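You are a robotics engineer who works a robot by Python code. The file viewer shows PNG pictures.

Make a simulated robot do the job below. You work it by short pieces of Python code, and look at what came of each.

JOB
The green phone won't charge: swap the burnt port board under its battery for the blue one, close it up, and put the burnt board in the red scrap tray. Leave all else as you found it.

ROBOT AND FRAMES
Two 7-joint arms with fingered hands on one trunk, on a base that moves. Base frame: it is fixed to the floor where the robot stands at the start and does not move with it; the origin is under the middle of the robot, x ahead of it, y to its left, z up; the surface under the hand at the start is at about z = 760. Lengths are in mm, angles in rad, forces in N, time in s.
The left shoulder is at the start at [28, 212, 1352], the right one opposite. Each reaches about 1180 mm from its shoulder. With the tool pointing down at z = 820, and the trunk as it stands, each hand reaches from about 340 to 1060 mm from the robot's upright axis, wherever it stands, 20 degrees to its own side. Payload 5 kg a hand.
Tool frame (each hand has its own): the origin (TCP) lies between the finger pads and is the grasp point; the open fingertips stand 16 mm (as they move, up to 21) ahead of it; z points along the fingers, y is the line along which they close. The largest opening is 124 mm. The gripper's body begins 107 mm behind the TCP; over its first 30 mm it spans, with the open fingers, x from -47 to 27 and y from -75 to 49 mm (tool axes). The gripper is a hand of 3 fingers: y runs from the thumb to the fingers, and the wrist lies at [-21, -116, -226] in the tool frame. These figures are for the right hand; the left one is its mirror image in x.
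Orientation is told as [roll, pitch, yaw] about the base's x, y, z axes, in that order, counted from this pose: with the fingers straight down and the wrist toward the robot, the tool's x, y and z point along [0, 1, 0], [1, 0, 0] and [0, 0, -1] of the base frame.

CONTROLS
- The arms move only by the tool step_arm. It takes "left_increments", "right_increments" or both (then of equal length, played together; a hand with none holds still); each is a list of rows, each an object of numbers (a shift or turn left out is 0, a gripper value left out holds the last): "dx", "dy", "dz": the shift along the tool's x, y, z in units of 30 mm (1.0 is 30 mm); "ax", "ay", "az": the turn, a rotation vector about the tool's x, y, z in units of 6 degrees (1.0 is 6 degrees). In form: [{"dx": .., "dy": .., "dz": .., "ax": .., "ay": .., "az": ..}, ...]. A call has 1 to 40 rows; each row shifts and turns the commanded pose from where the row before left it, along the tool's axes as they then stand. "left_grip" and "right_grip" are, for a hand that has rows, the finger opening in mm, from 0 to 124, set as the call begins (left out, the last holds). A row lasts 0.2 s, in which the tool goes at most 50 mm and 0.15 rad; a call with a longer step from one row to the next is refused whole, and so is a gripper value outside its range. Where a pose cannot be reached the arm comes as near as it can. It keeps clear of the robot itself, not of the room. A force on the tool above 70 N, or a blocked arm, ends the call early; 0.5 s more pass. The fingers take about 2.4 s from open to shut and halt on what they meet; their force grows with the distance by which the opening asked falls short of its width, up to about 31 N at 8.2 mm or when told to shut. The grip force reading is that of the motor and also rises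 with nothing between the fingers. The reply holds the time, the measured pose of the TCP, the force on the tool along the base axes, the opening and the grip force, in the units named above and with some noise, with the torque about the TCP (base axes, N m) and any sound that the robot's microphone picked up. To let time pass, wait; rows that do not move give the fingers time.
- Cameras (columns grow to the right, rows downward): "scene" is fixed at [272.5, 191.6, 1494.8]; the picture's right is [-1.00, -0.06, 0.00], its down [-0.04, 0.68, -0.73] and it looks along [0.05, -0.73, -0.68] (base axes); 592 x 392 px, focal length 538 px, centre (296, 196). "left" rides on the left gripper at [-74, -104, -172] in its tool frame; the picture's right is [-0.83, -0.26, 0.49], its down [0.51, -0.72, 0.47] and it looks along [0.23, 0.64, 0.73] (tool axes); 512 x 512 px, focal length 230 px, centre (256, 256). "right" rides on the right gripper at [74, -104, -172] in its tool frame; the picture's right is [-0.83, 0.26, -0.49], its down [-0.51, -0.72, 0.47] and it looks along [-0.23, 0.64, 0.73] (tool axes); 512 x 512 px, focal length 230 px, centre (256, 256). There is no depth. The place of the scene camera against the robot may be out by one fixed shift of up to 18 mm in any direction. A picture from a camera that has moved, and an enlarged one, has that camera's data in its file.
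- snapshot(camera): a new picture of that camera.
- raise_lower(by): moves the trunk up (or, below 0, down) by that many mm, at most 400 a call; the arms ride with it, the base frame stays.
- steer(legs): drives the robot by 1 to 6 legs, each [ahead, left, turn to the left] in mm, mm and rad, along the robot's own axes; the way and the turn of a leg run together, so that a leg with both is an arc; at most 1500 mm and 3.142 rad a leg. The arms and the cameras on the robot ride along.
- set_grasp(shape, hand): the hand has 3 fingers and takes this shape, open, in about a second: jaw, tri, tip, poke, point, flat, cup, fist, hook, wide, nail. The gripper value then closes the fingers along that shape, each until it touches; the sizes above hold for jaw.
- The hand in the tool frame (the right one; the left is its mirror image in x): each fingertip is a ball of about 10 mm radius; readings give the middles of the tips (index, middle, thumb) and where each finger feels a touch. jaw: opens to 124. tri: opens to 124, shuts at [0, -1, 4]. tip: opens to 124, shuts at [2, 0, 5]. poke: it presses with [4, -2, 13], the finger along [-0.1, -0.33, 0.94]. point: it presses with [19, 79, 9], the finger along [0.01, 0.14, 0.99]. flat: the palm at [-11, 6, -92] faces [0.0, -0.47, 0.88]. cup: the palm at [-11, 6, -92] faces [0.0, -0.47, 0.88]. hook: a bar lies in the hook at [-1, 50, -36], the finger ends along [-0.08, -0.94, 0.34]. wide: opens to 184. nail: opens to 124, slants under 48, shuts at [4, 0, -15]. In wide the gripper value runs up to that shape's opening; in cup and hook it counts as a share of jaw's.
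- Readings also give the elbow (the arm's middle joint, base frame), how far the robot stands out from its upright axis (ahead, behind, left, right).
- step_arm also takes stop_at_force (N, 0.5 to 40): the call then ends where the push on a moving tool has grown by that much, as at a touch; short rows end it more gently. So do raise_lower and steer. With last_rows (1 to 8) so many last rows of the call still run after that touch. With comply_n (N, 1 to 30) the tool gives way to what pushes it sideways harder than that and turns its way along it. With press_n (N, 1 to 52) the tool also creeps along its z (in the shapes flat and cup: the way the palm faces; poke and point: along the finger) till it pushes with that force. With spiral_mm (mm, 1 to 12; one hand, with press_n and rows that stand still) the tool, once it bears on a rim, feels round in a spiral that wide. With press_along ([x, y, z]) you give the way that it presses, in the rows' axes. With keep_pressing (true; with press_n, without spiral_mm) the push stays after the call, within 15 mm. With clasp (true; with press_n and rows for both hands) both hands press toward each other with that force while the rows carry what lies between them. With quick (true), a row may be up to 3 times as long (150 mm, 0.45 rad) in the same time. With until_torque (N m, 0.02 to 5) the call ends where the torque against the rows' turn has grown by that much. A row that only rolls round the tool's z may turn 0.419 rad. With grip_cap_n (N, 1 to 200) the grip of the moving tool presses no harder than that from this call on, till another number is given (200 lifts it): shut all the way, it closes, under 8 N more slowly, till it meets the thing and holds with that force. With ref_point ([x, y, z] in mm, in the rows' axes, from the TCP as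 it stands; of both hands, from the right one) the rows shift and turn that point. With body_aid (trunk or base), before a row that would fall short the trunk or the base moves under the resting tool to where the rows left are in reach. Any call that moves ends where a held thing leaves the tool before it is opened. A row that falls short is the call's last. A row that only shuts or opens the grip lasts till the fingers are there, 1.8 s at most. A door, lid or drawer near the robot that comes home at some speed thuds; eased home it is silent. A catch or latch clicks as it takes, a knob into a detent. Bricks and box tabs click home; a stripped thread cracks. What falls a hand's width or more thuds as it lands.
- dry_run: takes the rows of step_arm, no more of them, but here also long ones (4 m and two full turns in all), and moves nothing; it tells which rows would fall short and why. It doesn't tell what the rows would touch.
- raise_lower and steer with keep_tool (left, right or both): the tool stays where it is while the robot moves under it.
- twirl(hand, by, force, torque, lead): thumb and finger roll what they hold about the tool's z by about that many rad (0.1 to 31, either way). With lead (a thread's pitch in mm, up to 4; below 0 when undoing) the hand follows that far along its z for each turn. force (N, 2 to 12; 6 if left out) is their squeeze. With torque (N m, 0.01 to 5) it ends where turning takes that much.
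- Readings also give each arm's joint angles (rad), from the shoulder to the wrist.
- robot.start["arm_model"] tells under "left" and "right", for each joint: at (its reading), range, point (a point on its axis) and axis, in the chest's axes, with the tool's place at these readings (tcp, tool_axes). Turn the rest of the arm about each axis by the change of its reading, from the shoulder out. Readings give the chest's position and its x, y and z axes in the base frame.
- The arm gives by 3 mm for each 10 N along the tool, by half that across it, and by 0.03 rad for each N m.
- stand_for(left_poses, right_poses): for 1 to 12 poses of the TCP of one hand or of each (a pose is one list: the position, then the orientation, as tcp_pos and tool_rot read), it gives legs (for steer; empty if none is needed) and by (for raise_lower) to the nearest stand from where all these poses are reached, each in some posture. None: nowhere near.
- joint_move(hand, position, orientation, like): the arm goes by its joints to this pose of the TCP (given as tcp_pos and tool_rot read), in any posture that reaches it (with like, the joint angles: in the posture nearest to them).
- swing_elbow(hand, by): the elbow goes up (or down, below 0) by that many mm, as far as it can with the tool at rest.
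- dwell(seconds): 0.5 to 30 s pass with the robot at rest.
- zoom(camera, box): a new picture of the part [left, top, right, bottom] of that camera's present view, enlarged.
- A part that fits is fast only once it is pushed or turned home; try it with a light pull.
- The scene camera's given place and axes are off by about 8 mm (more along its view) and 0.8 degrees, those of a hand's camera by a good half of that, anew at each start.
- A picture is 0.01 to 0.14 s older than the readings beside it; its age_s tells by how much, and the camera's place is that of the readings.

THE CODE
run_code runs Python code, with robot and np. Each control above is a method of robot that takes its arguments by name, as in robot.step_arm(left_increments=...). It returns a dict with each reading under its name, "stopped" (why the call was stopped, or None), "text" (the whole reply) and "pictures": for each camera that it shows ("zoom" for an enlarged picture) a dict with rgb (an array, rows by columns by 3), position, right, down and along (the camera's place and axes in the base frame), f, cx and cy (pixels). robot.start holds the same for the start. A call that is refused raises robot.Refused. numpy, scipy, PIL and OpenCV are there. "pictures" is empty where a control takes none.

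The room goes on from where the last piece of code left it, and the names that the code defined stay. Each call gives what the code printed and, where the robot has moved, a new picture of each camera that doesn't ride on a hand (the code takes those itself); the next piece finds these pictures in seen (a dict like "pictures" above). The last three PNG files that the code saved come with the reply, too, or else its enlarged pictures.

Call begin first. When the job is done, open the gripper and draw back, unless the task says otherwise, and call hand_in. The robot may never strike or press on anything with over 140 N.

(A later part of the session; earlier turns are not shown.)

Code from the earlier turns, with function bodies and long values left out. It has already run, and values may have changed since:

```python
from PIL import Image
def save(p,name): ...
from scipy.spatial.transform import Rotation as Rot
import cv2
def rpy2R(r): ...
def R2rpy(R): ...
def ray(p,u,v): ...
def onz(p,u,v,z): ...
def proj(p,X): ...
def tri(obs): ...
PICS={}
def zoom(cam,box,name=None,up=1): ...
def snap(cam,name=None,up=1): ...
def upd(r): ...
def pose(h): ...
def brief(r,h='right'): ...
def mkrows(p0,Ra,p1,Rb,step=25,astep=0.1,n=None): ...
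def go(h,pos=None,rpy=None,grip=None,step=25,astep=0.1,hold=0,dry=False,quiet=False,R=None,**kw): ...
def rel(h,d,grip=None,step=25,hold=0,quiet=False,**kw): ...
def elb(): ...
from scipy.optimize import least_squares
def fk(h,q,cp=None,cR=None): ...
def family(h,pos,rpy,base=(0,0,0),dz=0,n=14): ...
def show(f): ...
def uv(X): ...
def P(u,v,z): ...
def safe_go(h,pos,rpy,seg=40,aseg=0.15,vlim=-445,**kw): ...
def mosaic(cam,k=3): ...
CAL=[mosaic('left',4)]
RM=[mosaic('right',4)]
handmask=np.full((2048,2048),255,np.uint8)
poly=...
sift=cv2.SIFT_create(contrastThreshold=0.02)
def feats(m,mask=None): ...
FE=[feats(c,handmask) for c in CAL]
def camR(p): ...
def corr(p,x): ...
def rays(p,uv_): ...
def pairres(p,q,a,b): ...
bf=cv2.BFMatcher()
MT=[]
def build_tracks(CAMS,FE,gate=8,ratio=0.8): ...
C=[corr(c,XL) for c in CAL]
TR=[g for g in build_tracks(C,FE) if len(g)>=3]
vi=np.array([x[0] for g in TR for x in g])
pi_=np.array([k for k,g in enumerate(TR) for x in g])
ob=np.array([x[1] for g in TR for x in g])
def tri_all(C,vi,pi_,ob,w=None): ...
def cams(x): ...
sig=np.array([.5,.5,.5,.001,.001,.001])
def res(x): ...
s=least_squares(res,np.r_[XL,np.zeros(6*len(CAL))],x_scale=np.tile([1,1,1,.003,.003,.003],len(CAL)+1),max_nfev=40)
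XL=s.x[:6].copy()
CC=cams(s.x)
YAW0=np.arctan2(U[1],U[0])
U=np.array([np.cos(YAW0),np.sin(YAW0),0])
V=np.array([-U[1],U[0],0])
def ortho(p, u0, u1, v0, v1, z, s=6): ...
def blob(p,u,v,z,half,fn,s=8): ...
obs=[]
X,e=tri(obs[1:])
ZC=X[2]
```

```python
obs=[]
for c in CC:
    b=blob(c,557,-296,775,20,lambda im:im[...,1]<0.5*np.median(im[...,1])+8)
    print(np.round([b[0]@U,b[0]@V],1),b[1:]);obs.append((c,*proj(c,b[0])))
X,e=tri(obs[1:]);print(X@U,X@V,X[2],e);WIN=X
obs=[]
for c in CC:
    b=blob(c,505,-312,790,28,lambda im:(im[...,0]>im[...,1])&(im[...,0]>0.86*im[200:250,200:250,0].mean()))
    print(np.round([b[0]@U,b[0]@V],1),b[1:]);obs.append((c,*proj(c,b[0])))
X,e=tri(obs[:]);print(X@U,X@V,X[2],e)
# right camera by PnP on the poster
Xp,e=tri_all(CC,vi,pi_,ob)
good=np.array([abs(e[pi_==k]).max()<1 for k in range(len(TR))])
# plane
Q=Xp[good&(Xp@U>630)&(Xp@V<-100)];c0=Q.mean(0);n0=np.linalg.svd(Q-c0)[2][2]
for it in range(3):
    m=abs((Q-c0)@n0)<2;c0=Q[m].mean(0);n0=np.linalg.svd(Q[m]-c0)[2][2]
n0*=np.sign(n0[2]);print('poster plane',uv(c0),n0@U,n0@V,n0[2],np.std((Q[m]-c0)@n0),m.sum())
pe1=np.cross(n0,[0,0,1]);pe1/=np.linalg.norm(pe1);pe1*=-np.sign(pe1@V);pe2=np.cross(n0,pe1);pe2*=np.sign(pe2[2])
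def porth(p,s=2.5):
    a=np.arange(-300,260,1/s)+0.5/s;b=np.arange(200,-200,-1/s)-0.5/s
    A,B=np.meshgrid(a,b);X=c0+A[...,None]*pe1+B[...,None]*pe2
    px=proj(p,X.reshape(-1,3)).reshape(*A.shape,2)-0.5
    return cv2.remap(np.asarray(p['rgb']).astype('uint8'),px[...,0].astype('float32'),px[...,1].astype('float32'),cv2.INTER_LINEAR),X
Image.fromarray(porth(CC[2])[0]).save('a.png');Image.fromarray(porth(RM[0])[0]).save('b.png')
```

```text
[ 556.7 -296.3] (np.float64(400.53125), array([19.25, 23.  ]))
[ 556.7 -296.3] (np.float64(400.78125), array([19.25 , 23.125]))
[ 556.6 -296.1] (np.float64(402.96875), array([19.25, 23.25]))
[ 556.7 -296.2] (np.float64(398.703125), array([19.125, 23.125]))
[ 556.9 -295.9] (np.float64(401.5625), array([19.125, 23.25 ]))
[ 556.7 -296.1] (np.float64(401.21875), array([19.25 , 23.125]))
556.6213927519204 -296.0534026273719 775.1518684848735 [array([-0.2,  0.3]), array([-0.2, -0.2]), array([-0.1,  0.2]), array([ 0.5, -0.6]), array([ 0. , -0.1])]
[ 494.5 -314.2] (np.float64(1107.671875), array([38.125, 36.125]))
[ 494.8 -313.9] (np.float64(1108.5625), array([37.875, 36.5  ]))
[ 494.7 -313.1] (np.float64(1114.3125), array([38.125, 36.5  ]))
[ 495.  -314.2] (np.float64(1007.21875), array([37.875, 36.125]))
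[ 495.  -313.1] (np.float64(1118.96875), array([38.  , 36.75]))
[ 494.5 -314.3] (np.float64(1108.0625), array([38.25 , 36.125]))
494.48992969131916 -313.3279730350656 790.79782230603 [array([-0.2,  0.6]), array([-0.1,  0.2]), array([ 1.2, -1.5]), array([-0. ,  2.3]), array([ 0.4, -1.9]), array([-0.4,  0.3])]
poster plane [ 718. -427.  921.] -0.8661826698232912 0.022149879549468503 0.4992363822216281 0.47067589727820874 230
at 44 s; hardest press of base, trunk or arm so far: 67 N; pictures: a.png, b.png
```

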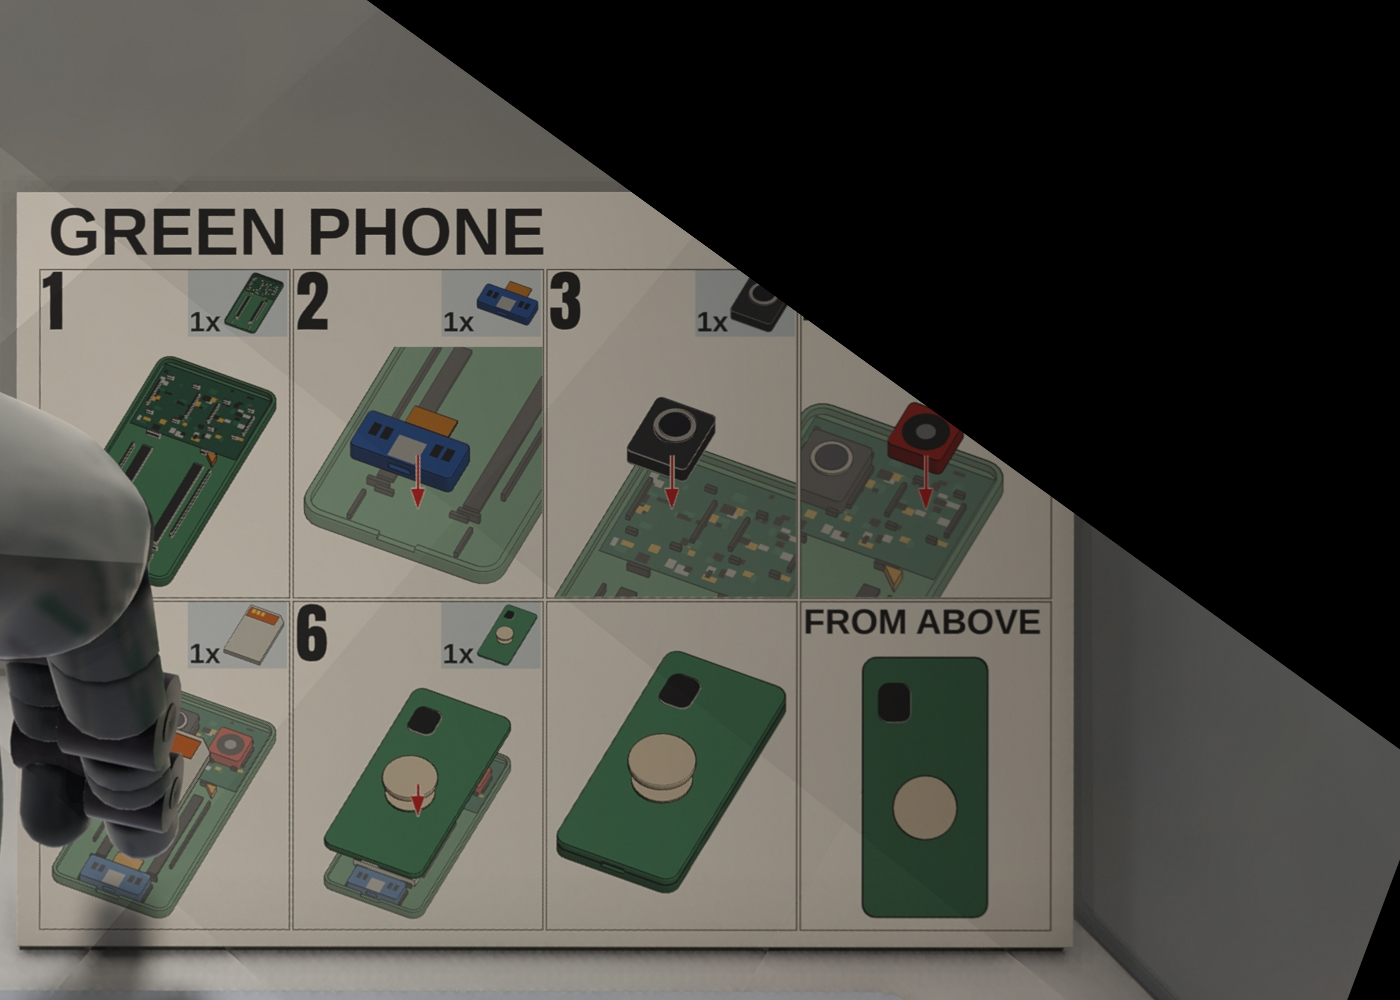

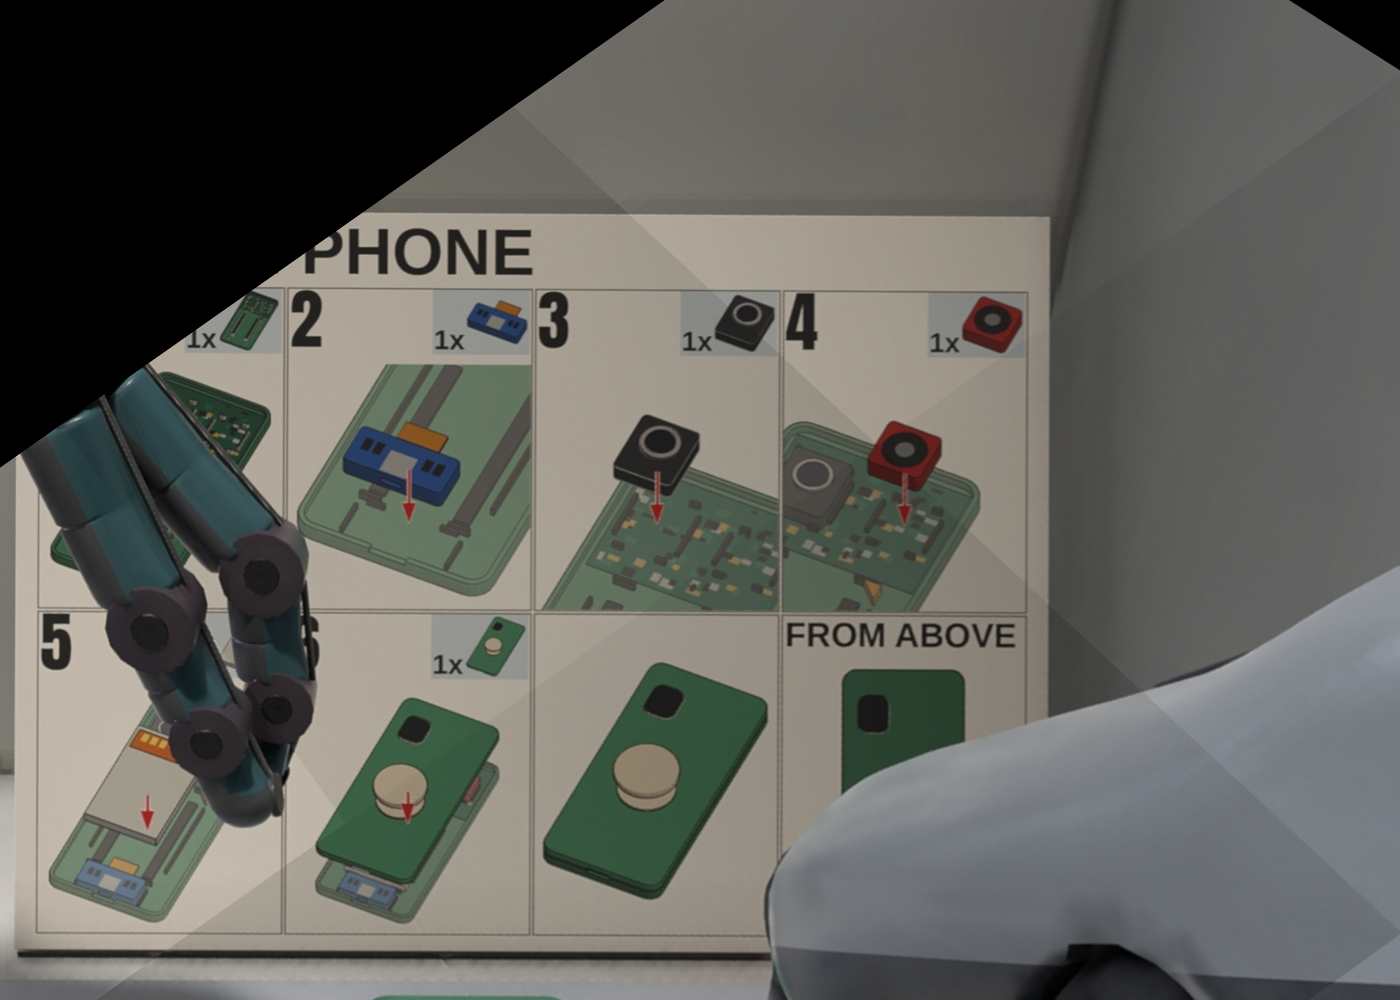

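```python
KNOB=X.copy()
YAW0=YAW0-0.0256;U=np.array([np.cos(YAW0),np.sin(YAW0),0]);V=np.array([-U[1],U[0],0])
def uv(X): return np.round([X@U,X@V,X[2]],1)
print(YAW0,uv(KNOB),uv(WIN))
def pfeats(p):
    im,Xg=porth(p);k,d=sift.detectAndCompute(cv2.cvtColor(im,cv2.COLOR_RGB2GRAY),None)
    pt=np.array([x.pt for x in k])+0.25
    return c0+np.outer(-300+pt[:,0]/2.5,pe1)+np.outer(200-pt[:,1]/2.5,pe2),d
PF=[pfeats(CC[i]) for i in (1,2,3)]
def fit_poster(p,x0=np.zeros(6),prior=None):
    pc=corr(p,x0);Xr,dr=pfeats(pc);A=[];B=[]
    for Xl,dl in PF:
        for m,n in bf.knnMatch(dr,dl,k=2):
            if m.distance<0.75*n.distance and np.linalg.norm(Xr[m.queryIdx]-Xl[m.trainIdx])<15: A.append(proj(pc,Xr[m.queryIdx]));B.append(Xl[m.trainIdx])
    A=np.array(A);B=np.array(B)
    def f(x):
        e=(proj(corr(p,x),B)-A).ravel()
        return e if prior is None else np.r_[e,(x-x0)/prior*0.4]
    s=least_squares(f,x0,loss='cauchy',f_scale=0.4,x_scale=[1,1,1,.003,.003,.003])
    print('poster fit',len(A),np.median(abs(f(s.x))),s.x)
    return s.x
XR=fit_poster(RM[0]);XR=fit_poster(RM[0],XR)
RC=corr(RM[0],XR)
ims=[ortho(c,425,605,-355,-245,775.15,5) for c in (CC[3],CC[1],RC)]
Image.fromarray(np.hstack(ims)).save('a.png')
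b=blob(RC,*uv(WIN),20,lambda im:im[...,1]<0.5*np.median(im[...,1])+8);print(uv(b[0]),b[1:])
```

```text
-0.34292300584561597 [ 502.3 -300.6  790.8] [ 564.  -281.7  775.2]
poster fit 1540 0.1307911040983072 [  2.2589   4.1481 -11.6571  -0.0034   0.0052  -0.0014]
poster fit 1744 0.11114785470800825 [  2.364    4.1951 -11.6764  -0.0033   0.005   -0.0015]
[ 563.8 -281.6  775.2] (np.float64(392.25), array([18.625, 22.875]))
at 44 s; hardest press of base, trunk or arm so far: 67 N; pictures: a.png
```

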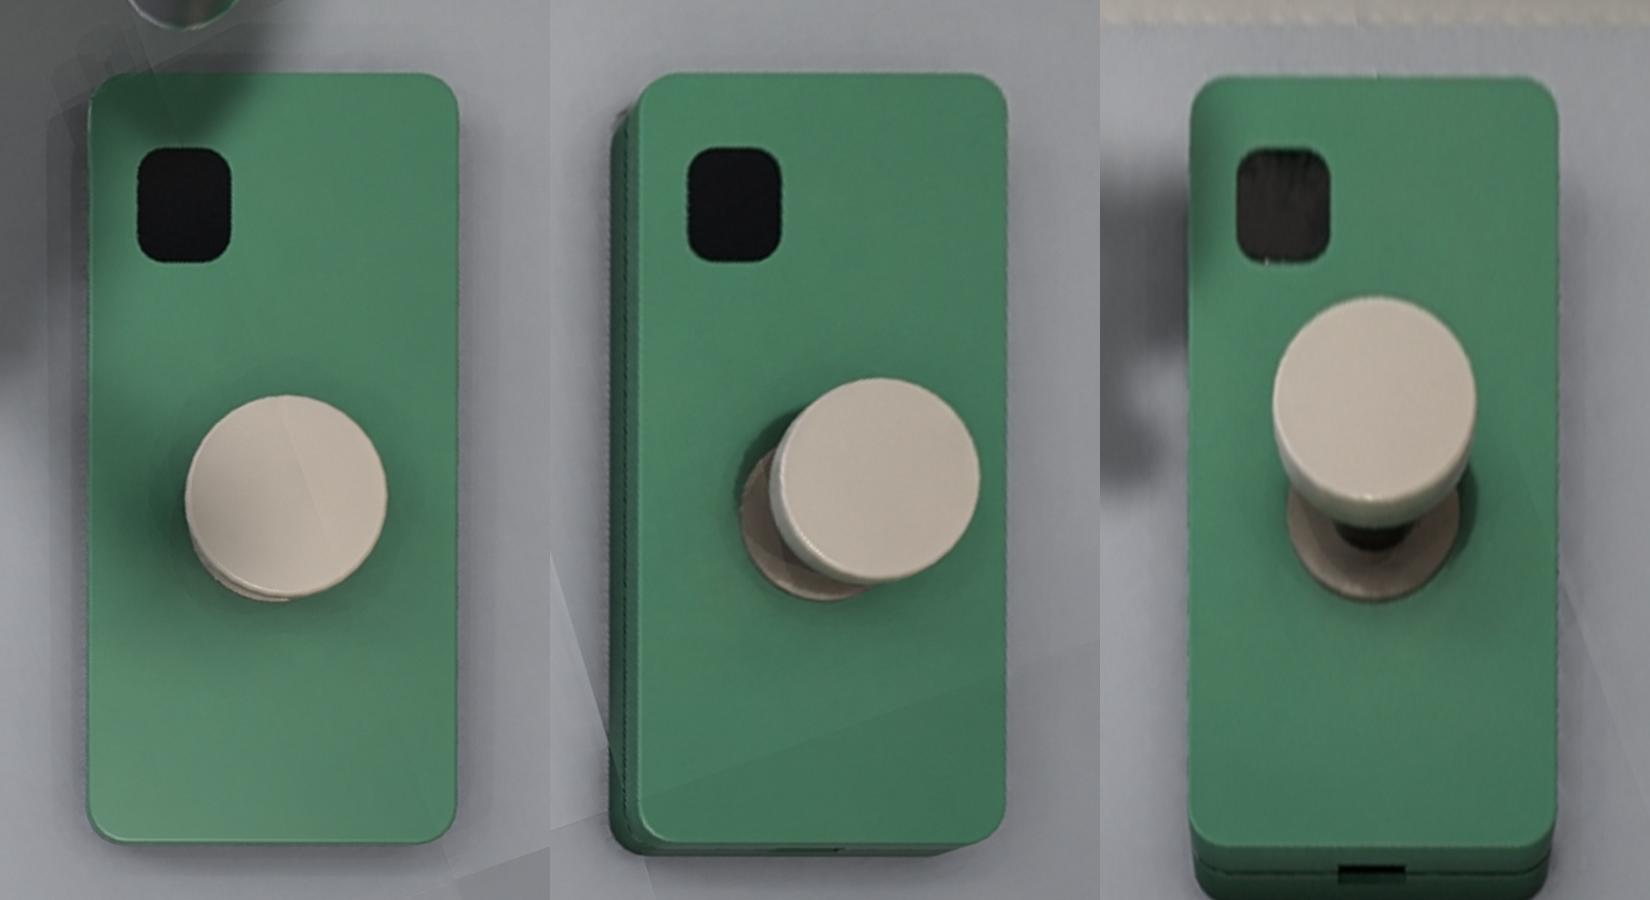

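```python
from PIL import ImageDraw
def omap(p,u0,u1,v0,v1,z,s=6,g=10,lab=True):
    im=Image.fromarray(ortho(p,u0,u1,v0,v1,z,s));d=ImageDraw.Draw(im,'RGBA')
    for u in np.arange(np.ceil(u0/g)*g,u1,g):
        y=(u1-u)*s;d.line([0,y,10,y],fill=(255,255,0,255));d.line([0,y,im.width,y],fill=(255,255,0,45));d.text((12,y-5),'%d'%u,fill=(255,255,0,255))
    for v in np.arange(np.ceil(v0/g)*g,v1,g):
        x=(v1-v)*s;d.line([x,0,x,10],fill=(255,255,0,255));d.line([x,0,x,im.height],fill=(255,255,0,45));d.text((x-10,12),'%d'%v,fill=(255,255,0,255))
    return np.array(im)
Image.fromarray(omap(CC[1],370,680,-580,-70,762,2.6,20)).save('a.png')
Image.fromarray(np.hstack([omap(c,545,600,-175,-115,769,9,10) for c in (CC[1],CC[2],RC)])).save('b.png')
```

```text
at 44 s; hardest press of base, trunk or arm so far: 67 N; pictures: a.png, b.png
```

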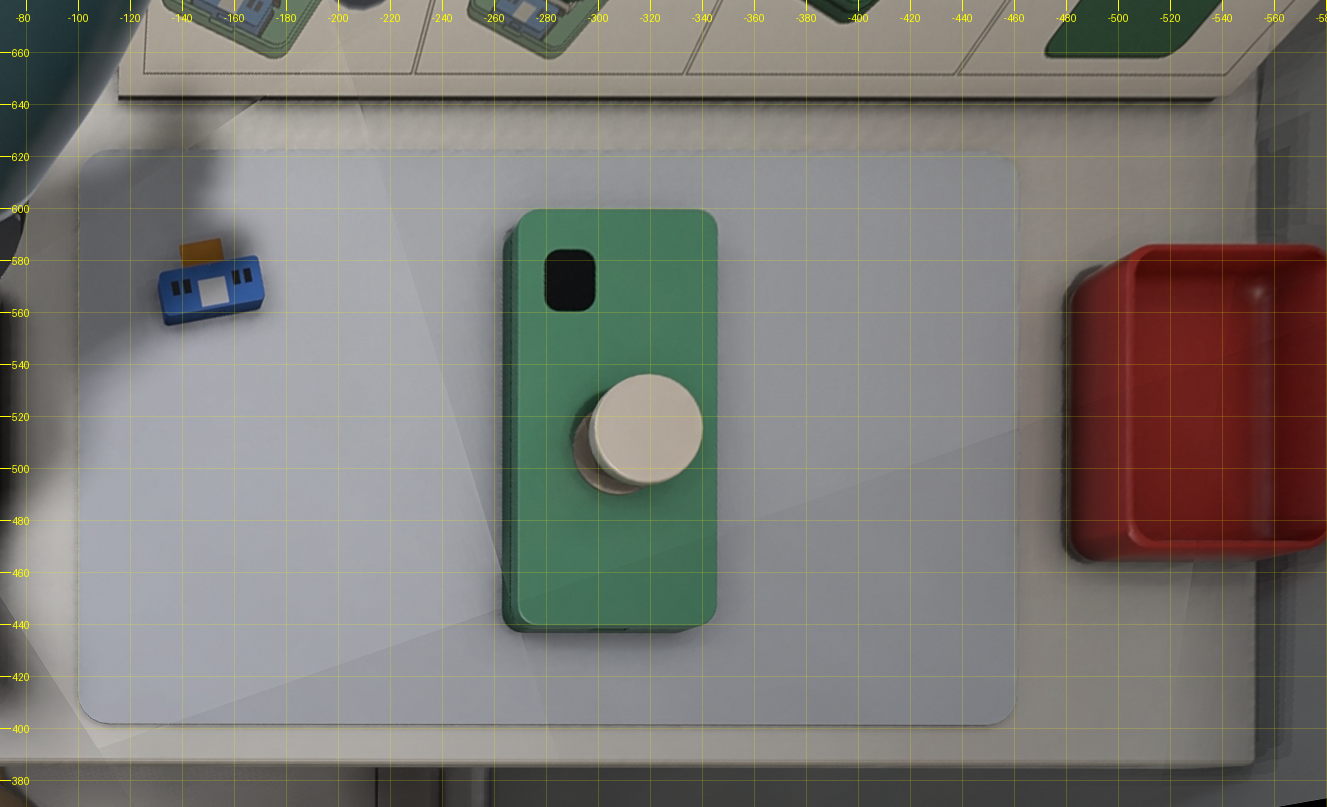

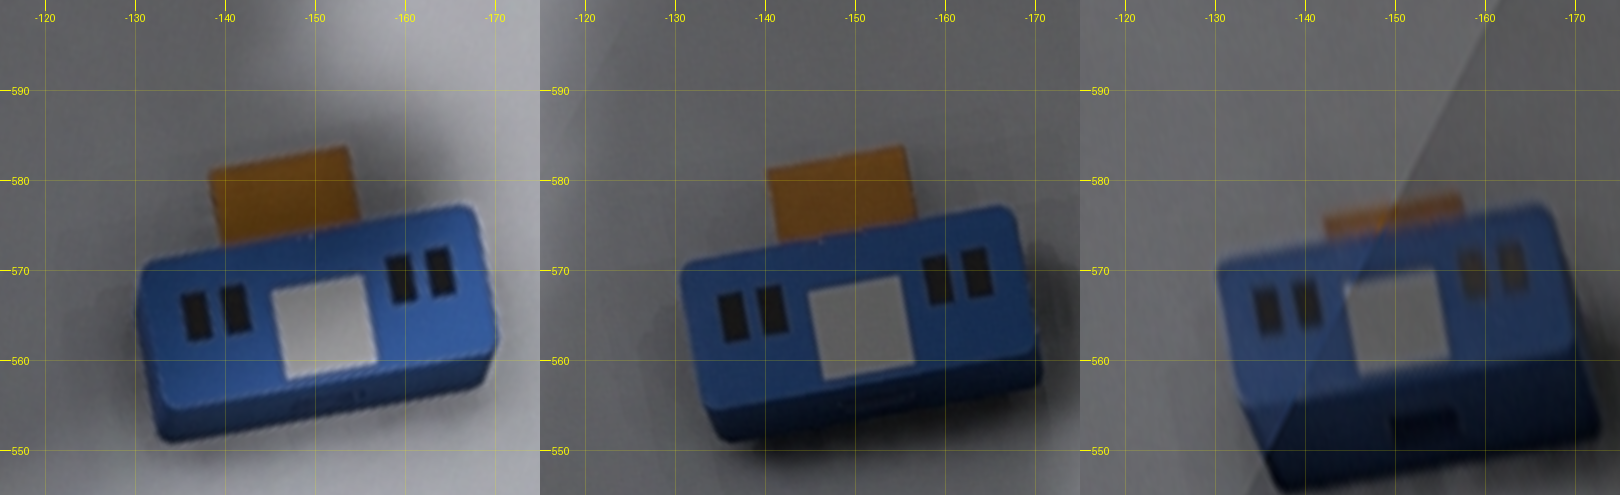

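```python
YW=YAW0-np.pi/2
r=go('left',P(500,-290,850),[0,0,YW],grip=60); elb()
def rz(X,half,name=None,up=1,cam='right'):
    base=snap(cam);x=XR if cam=='right' else XL
    c=proj(corr(base,x),X);d=np.linalg.norm(np.array(X)-base['position']);h=max(half/d*230*(1+((c-256)**2).sum()/230**2)**0.75,20)
    h=int(round(h));a=int(np.clip(round(c[0])-h,0,512-2*h));b=int(np.clip(round(c[1])-h,0,512-2*h))
    p=corr(zoom(cam,[a,b,a+2*h,b+2*h]),x)
    if name:
        PICS[name]=p;im=Image.fromarray(np.asarray(p['rgb']).astype('uint8'));im.resize((int(im.width*up),int(im.height*up)),Image.LANCZOS).save(name+'.png')
    return p
ims=[];iml=[]
for sh in('jaw','tri','tip','nail'):
    upd(robot.set_grasp(shape=sh,hand='left'))
    for g in(48,36):
        r=upd(robot.step_arm(left_increments=[dict(dx=0)]*3,left_grip=g));r=upd(robot.dwell(seconds=1.0))
        print(sh,g,r['left_finger_gap'],r['left_fingertips'],uv(np.array(r['left_tcp_pos'])))
    ims.append(rz(P(500,-290,850),60)['rgb']);iml.append(rz(P(500,-290,850),60,cam='left')['rgb'])
Image.fromarray(np.vstack([np.hstack(ims),np.hstack(iml)]).astype('uint8')).save('a.png')
```

```text
t 46.1 stop None | left pos [374.9, -440.4, 848.3] rot [0.003, 0.004, -1.909] F [-0.7, 0.3, 0.0] T [-0.04, 0.0, -0.01] gap 59.3 gf 0.1
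   > left joints allow a turn about the tool's z of: [3.142, -2.443]
   > hardest press of base, trunk or arm so far: 67 N
left elbow [ 505.6   98.1 1021.2] u,v 443 262 q [0.934, 0.449, -1.075, 1.798, 0.906, -1.105, -0.131]
right elbow [-361.4 -256.1  953.7] u,v -254 -363 q [-0.164, 0.492, 0.059, 2.419, 0.55, -1.307, -0.059]
jaw 48 47.1 [[-7.8, 33.9, 4.5], [15.1, 33.7, 4.7], [0.1, -35.5, 3.7]] [ 501.2 -289.   848.3]
jaw 36 34.3 [[-8.0, 26.8, 4.8], [14.4, 27.6, 5.5], [-0.5, -28.0, 4.4]] [ 501.2 -289.   848.3]
tri 48 47.6 [[-11.8, 33.9, 5.5], [12.7, 34.2, 5.0], [0.2, -34.3, 3.0]] [ 501.2 -289.   848.3]
tri 36 37.6 [[-11.4, 27.8, 5.0], [11.6, 26.7, 5.6], [-0.1, -28.6, 3.2]] [ 501.2 -289.   848.3]
tip 48 46.6 [[-1.5, 33.0, 4.6], [12.8, -4.8, -57.1], [0.0, -35.9, 2.7]] [ 501.2 -289.   848.3]
tip 36 34.6 [[-0.9, 28.3, 4.8], [12.8, -4.6, -56.5], [-0.4, -29.3, 4.4]] [ 501.2 -289.   848.3]
nail 48 47.9 [[-2.6, 34.2, -15.1], [12.8, -4.6, -56.5], [-3.0, -34.8, -15.3]] [ 501.2 -289.   848.3]
nail 36 36.6 [[-4.3, 28.7, -14.8], [12.8, -4.6, -56.5], [-2.9, -28.5, -16.0]] [ 501.2 -289.   848.3]
at 72 s; hardest press of base, trunk or arm so far: 67 N; pictures: scene
```

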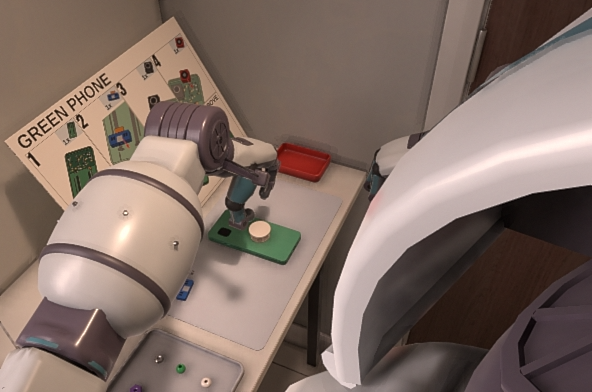

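View /workdir/runs/start0/a.png

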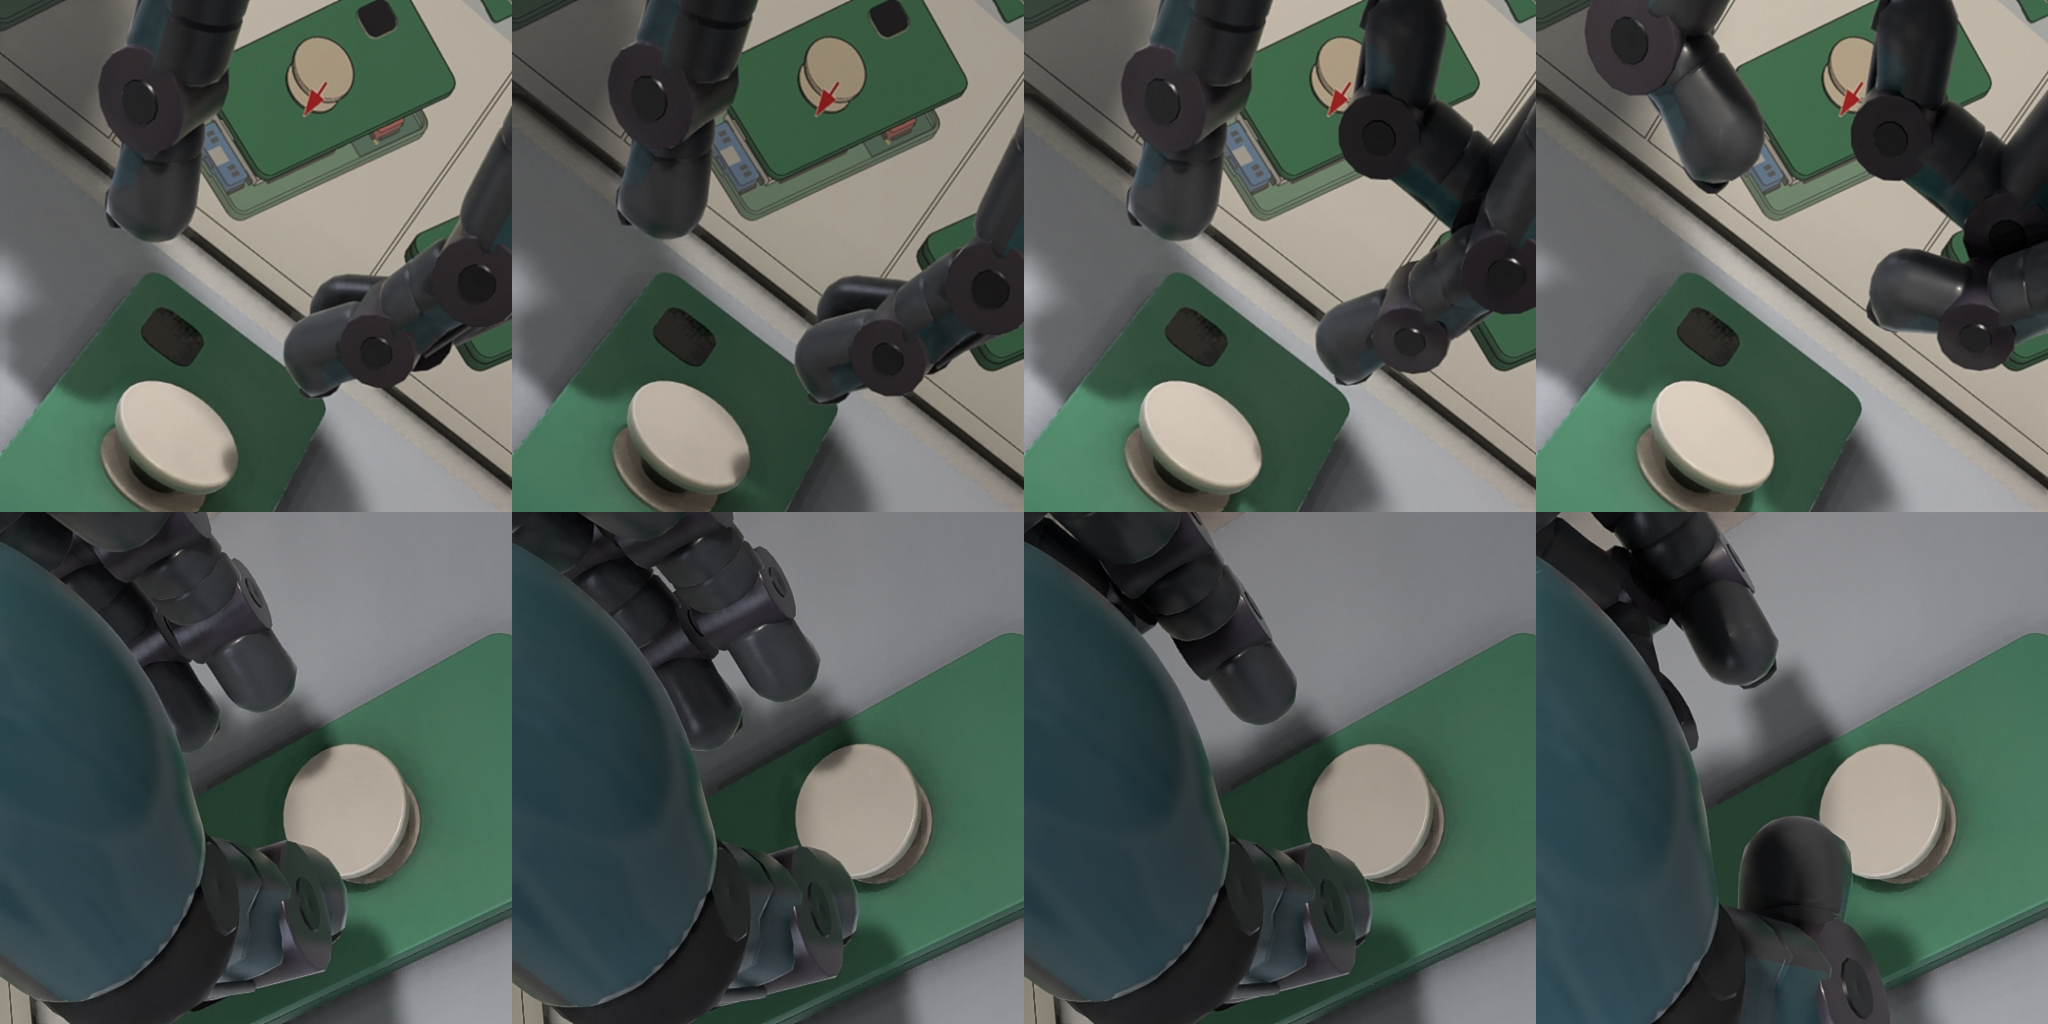

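```python
def still(h='left',n=4,grip=None,**kw):
    a={h+'_increments':[dict(dx=0)]*n}
    if grip is not None:a[h+'_grip']=grip
    return upd(robot.step_arm(**a,**kw))
def tips_avg(n=6):
    T=[];Pp=[];Rr=[]
    for i in range(n):
        r=upd(robot.dwell(seconds=0.5));T.append(r['left_fingertips']);Pp.append(r['left_tcp_pos']);Rr.append(r['left_tool_rot'])
    T=np.mean(T,0);return T,np.mean(Pp,0)+T@rpy2R(np.mean(Rr,0)).T
def draw(p,balls=(),lines=(),up=2,r=10):
    im=Image.fromarray(np.asarray(p['rgb']).astype('uint8'));im=im.resize((int(im.width*up),int(im.height*up)),Image.LANCZOS);d=ImageDraw.Draw(im)
    for X in balls:
        w=X-p['position'];D=np.linalg.norm(w);w/=D;a=np.cross(w,[0,0,1]);a/=np.linalg.norm(a);b=np.cross(w,a);t=np.linspace(0,2*np.pi,40)
        q=proj(p,X+r*(np.outer(np.cos(t),a)+np.outer(np.sin(t),b)))*up
        d.line([tuple(x) for x in q],fill=(255,255,0))
    for L in lines:
        q=proj(p,np.array(L))*up;d.line([tuple(x) for x in q],fill=(255,0,255))
    return np.array(im)
upd(robot.set_grasp(shape='tri',hand='left'))
r=go('left',P(502,-300,825),[0,0,YW],grip=60)
still();T,TW=tips_avg();print(T,[uv(x) for x in TW])
a=rz(TW.mean(0),52);b=rz(TW.mean(0),52,cam='left')
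Image.fromarray(np.hstack([draw(a,TW,up=1.8),draw(b,TW,up=1.8)])).save('t1.png')
```

```text
t 73.4 stop None | left pos [372.2, -451.6, 825.5] rot [-0.001, 0.004, -1.919] F [-0.1, -0.6, -0.5] T [-0.01, -0.01, 0.02] gap 84.5 gf 0.1
   > left joints allow a turn about the tool's z of: [3.142, -2.443]
   > hardest press of base, trunk or arm so far: 67 N
[[-12.7  39.3   5.4]
 [ 12.   40.    4.7]
 [ -0.1 -39.6   4.6]] [array([ 489.5, -339.1,  819.9]), array([ 514.2, -339.9,  820.5]), array([ 502.5, -260.2,  821. ])]
at 78 s; hardest press of base, trunk or arm so far: 67 N; pictures: scene, t1.png
```

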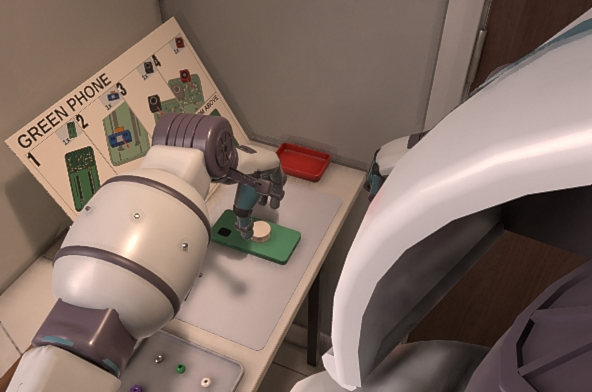

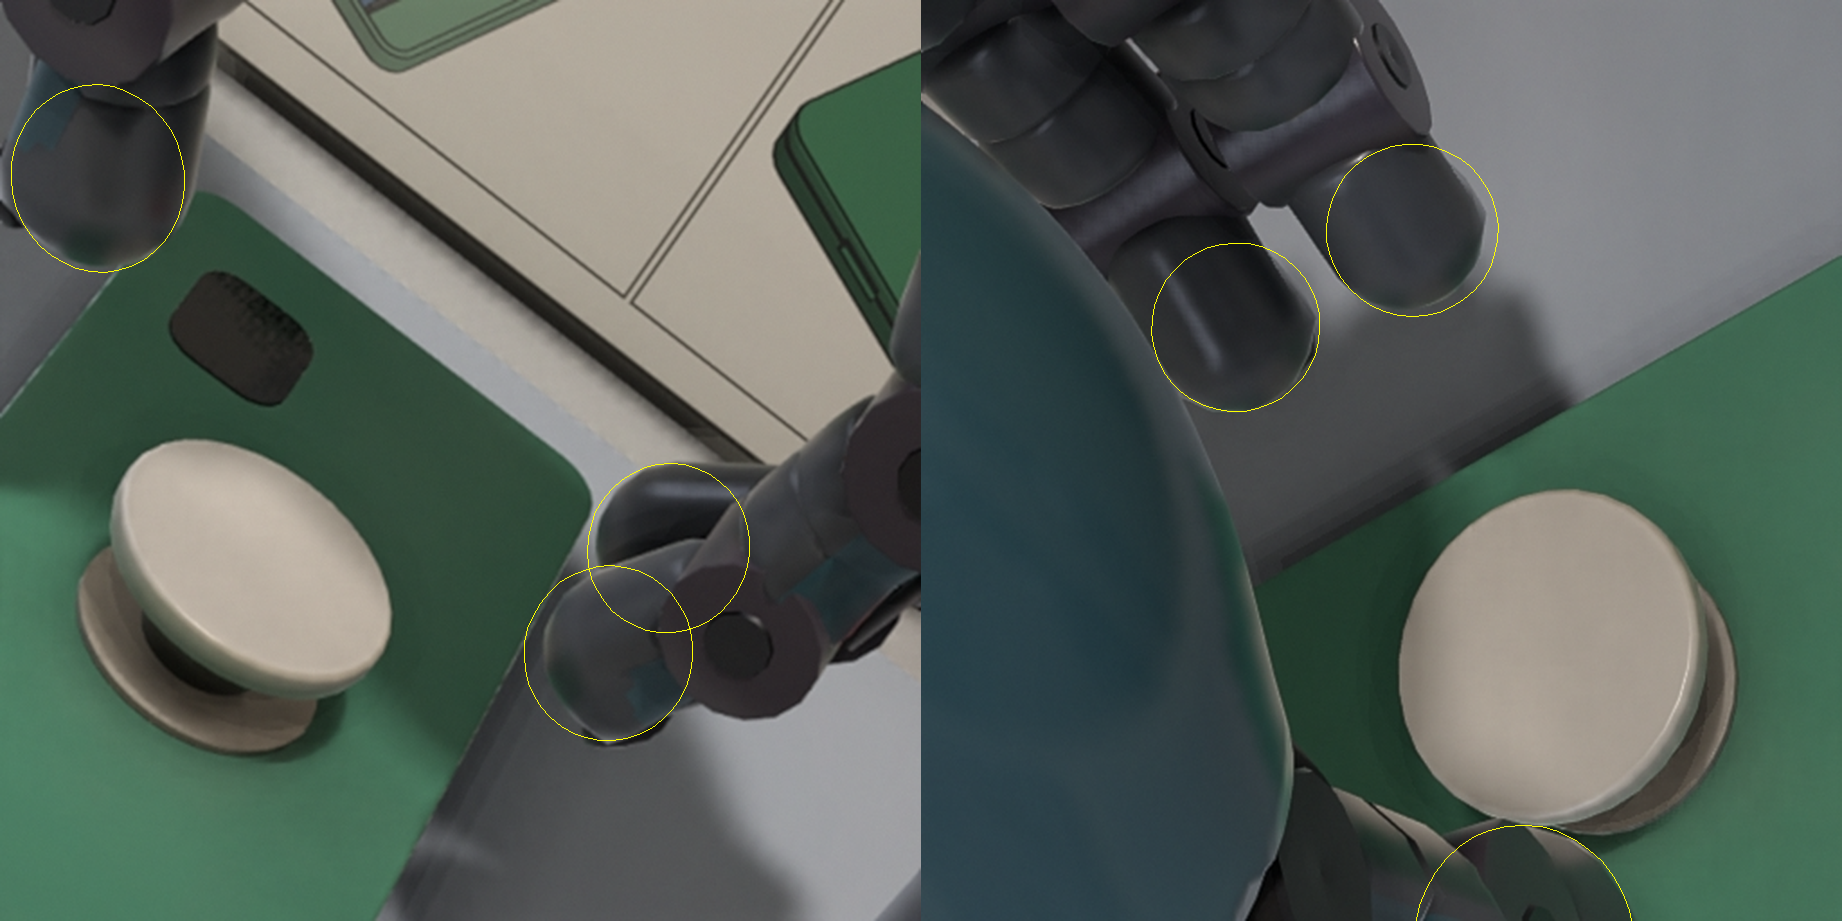

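```python
def fine(pos,rpy,tol=0.35,it=3,h='left',**kw):
    for i in range(it):
        p0,Ra=pose(h);e=np.array(pos)-p0;er=np.linalg.norm(Rot.from_matrix(Ra.T@rpy2R(rpy)).as_rotvec())
        if i and np.linalg.norm(e)<tol and er<0.003: break
        r=go(h,pos,rpy,quiet=True,hold=2,**kw)
        if r['stopped']: break
    b2(r);return r
def b2(r,h='left'):
    F=np.array(r.get(h+'_mean force',r[h+'_ft_force']));Tq=np.array(r[h+'_ft_torque'])
    print('t',r['time'],'stop',r['stopped'],'| uvz',uv(np.array(r[h+'_tcp_pos'])),'rot',np.round(np.array(r[h+'_tool_rot'])-[0,0,YW],3),'Fuvz',uv(F),'mean' if h+'_mean force' in r else '','Tuvz',np.round([Tq@U,Tq@V,Tq[2]],2),'gap',r[h+'_finger_gap'],'gf',r[h+'_grasp_force'])
    for l in r['text'].split('\n'):
        k=l.split(':')[0]
        if not any(k.startswith(s) for s in ('time','left_tcp','left_tool','left_ft_force','left_ft_torque','left_finger_gap','left_grasp','left_shape','left_fingertips','left_joint','left_elbow','right_tcp','right_tool','right_ft_force','right_ft_torque','right_finger_gap','right_grasp','right_shape','right_fingertips','right_joint','right_elbow','trunk travel','robot x','stands out','chest','left joints allow','left_mean','right_mean','hardest press of base, trunk or arm so far')) and l.strip(): print('   >',l)
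r=fine(P(502.3,-299.9,805),[0,0,YW],grip=52)
r=fine(P(502.3,-299.9,792.7),[0,0,YW],stop_at_force=4,step=5)
r=upd(robot.dwell(seconds=1));b2(r)
r=still(n=6,grip=0,grip_cap_n=20);b2(r)
r=upd(robot.dwell(seconds=1));b2(r);print(r['left_fingertips'])
def two(X,half,name,up=1.8,balls=(),lines=()):
    a=rz(X,half);b=rz(X,half,cam='left');PICS[name+'R']=a;PICS[name+'L']=b
    Image.fromarray(np.hstack([draw(a,balls,lines,up=up),draw(b,balls,lines,up=up)])).save(name+'.png');return a,b
two(P(502,-300,780),70,'k1');
```

```text
t 79.9 stop None | uvz [ 502.8 -301.2  803.7] rot [-0.003  0.005  0.006] Fuvz [ 0.1 -0.4 -0.4] mean Tuvz [ 0.    0.   -0.02] gap 52.1 gf 0.0
t 82.7 stop None | uvz [ 503.  -300.7  792.7] rot [-0.001  0.005 -0.001] Fuvz [-0.5  0.3  0.2] mean Tuvz [ 0.   -0.01 -0.02] gap 52.1 gf 0.0
t 83.7 stop None | uvz [ 503.  -300.8  792.7] rot [-0.001  0.005 -0.001] Fuvz [0.  0.1 0.1] mean Tuvz [ 0.02  0.02 -0.01] gap 52.1 gf 0.0
t 86.1 stop None | uvz [ 501.9 -301.2  790.9] rot [-0.003  0.003 -0.001] Fuvz [ 0.1 -0.1  0. ] mean Tuvz [-0.    0.03  0.03] gap 27.8 gf 20.1
   > left_touch: [[-9.7, 17.9, 5.3], [8.7, 16.6, 1.9], [-1.1, -19.5, 2.4]]
t 87.1 stop None | uvz [ 501.9 -301.2  790.9] rot [-0.003  0.003 -0.001] Fuvz [0.7 0.3 0. ] mean Tuvz [-0.03  0.09  0.02] gap 27.8 gf 20.2
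   > left_touch: [[-9.7, 17.6, 5.0], [9.8, 15.8, 2.0], [-1.7, -19.3, 2.4]]
[[-12.1, 23.1, 4.1], [13.6, 22.7, 3.5], [0.2, -25.9, 3.5]]
at 87 s; hardest press of base, trunk or arm so far: 67 N; pictures: scene, k1.png
```

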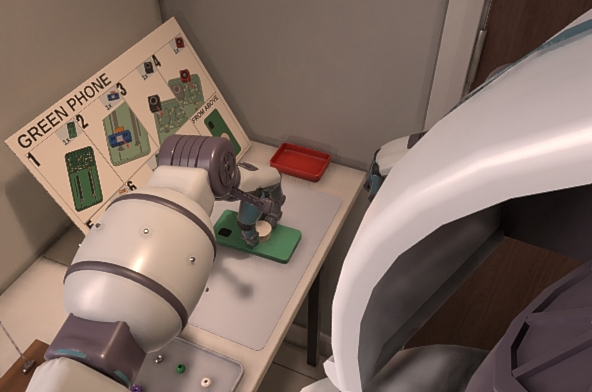

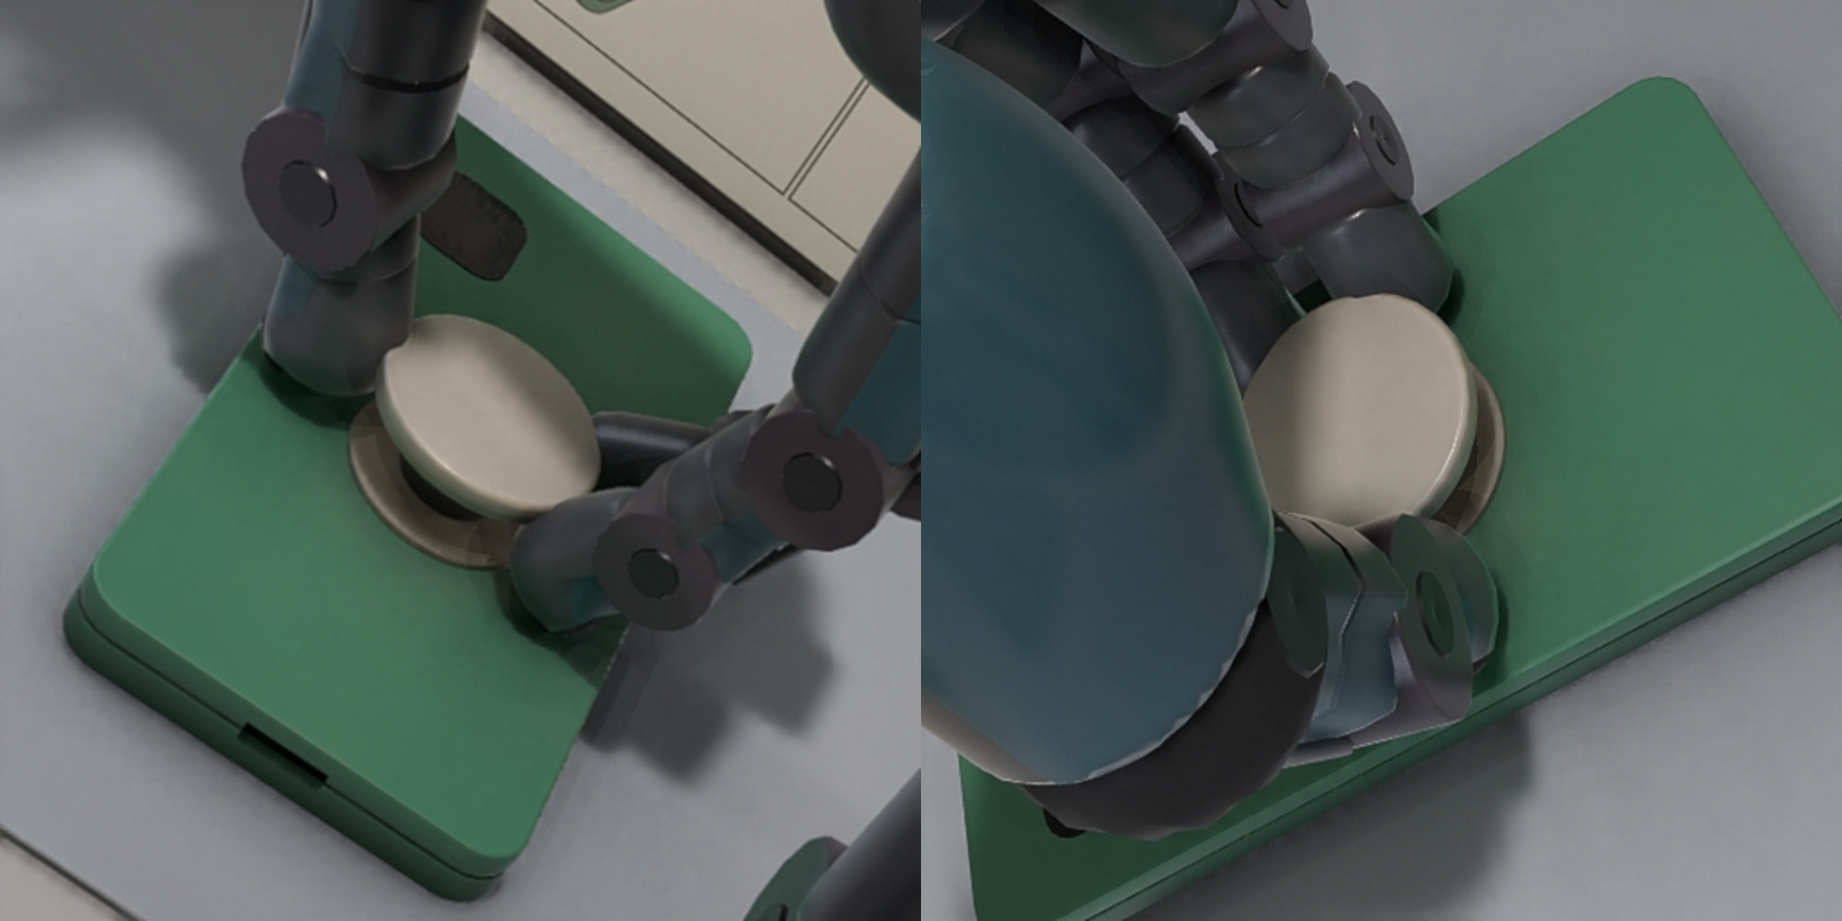

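```python
G_COVER=pose('left')
def mv(du=0,dv=0,dz=0,dyaw=0,n=None,step=2,hold=3,h='left',tilt=(0,0),grip=None,**kw):
    p0,Ra=pose(h);d=U*du+V*dv+np.array([0,0,dz])
    Rb=Rot.from_rotvec(U*tilt[0]+V*tilt[1]+np.array([0,0,dyaw])).as_matrix()@Ra
    rows=mkrows(p0,Ra,p0+d,Rb,step,0.03,n)+[dict(dx=0)]*hold
    a={h+'_increments':rows}
    if grip is not None:a[h+'_grip']=grip
    r=upd(robot.step_arm(**a,**kw));b2(r,h);return r
r=mv(dz=2,step=0.5,stop_at_force=10)
r=mv(dz=2,step=0.5,stop_at_force=10)
two(P(490,-300,775),80,'k2');
```

```text
t 89.2 stop None | uvz [ 501.8 -301.   793.2] rot [-0.003  0.005 -0.001] Fuvz [-0.   0.1 -0.5] mean Tuvz [ 0.01 -0.01  0.  ] gap 27.9 gf 20.0
   > left_touch: [[-9.6, 17.1, 4.0], [8.9, 15.9, 2.8], [-2.1, -19.6, 3.0]]
t 90.9 stop None | uvz [ 501.9 -301.2  796.3] rot [-0.003  0.005 -0.001] Fuvz [ 0.3  0.  -1.4] mean Tuvz [ 0.02 -0.02  0.02] gap 27.9 gf 20.2
   > left_touch: [[-9.5, 16.6, 4.0], [9.1, 16.7, 1.9], [-2.4, -19.6, 2.9]]
at 91 s; hardest press of base, trunk or arm so far: 67 N; pictures: scene, k2.png
```

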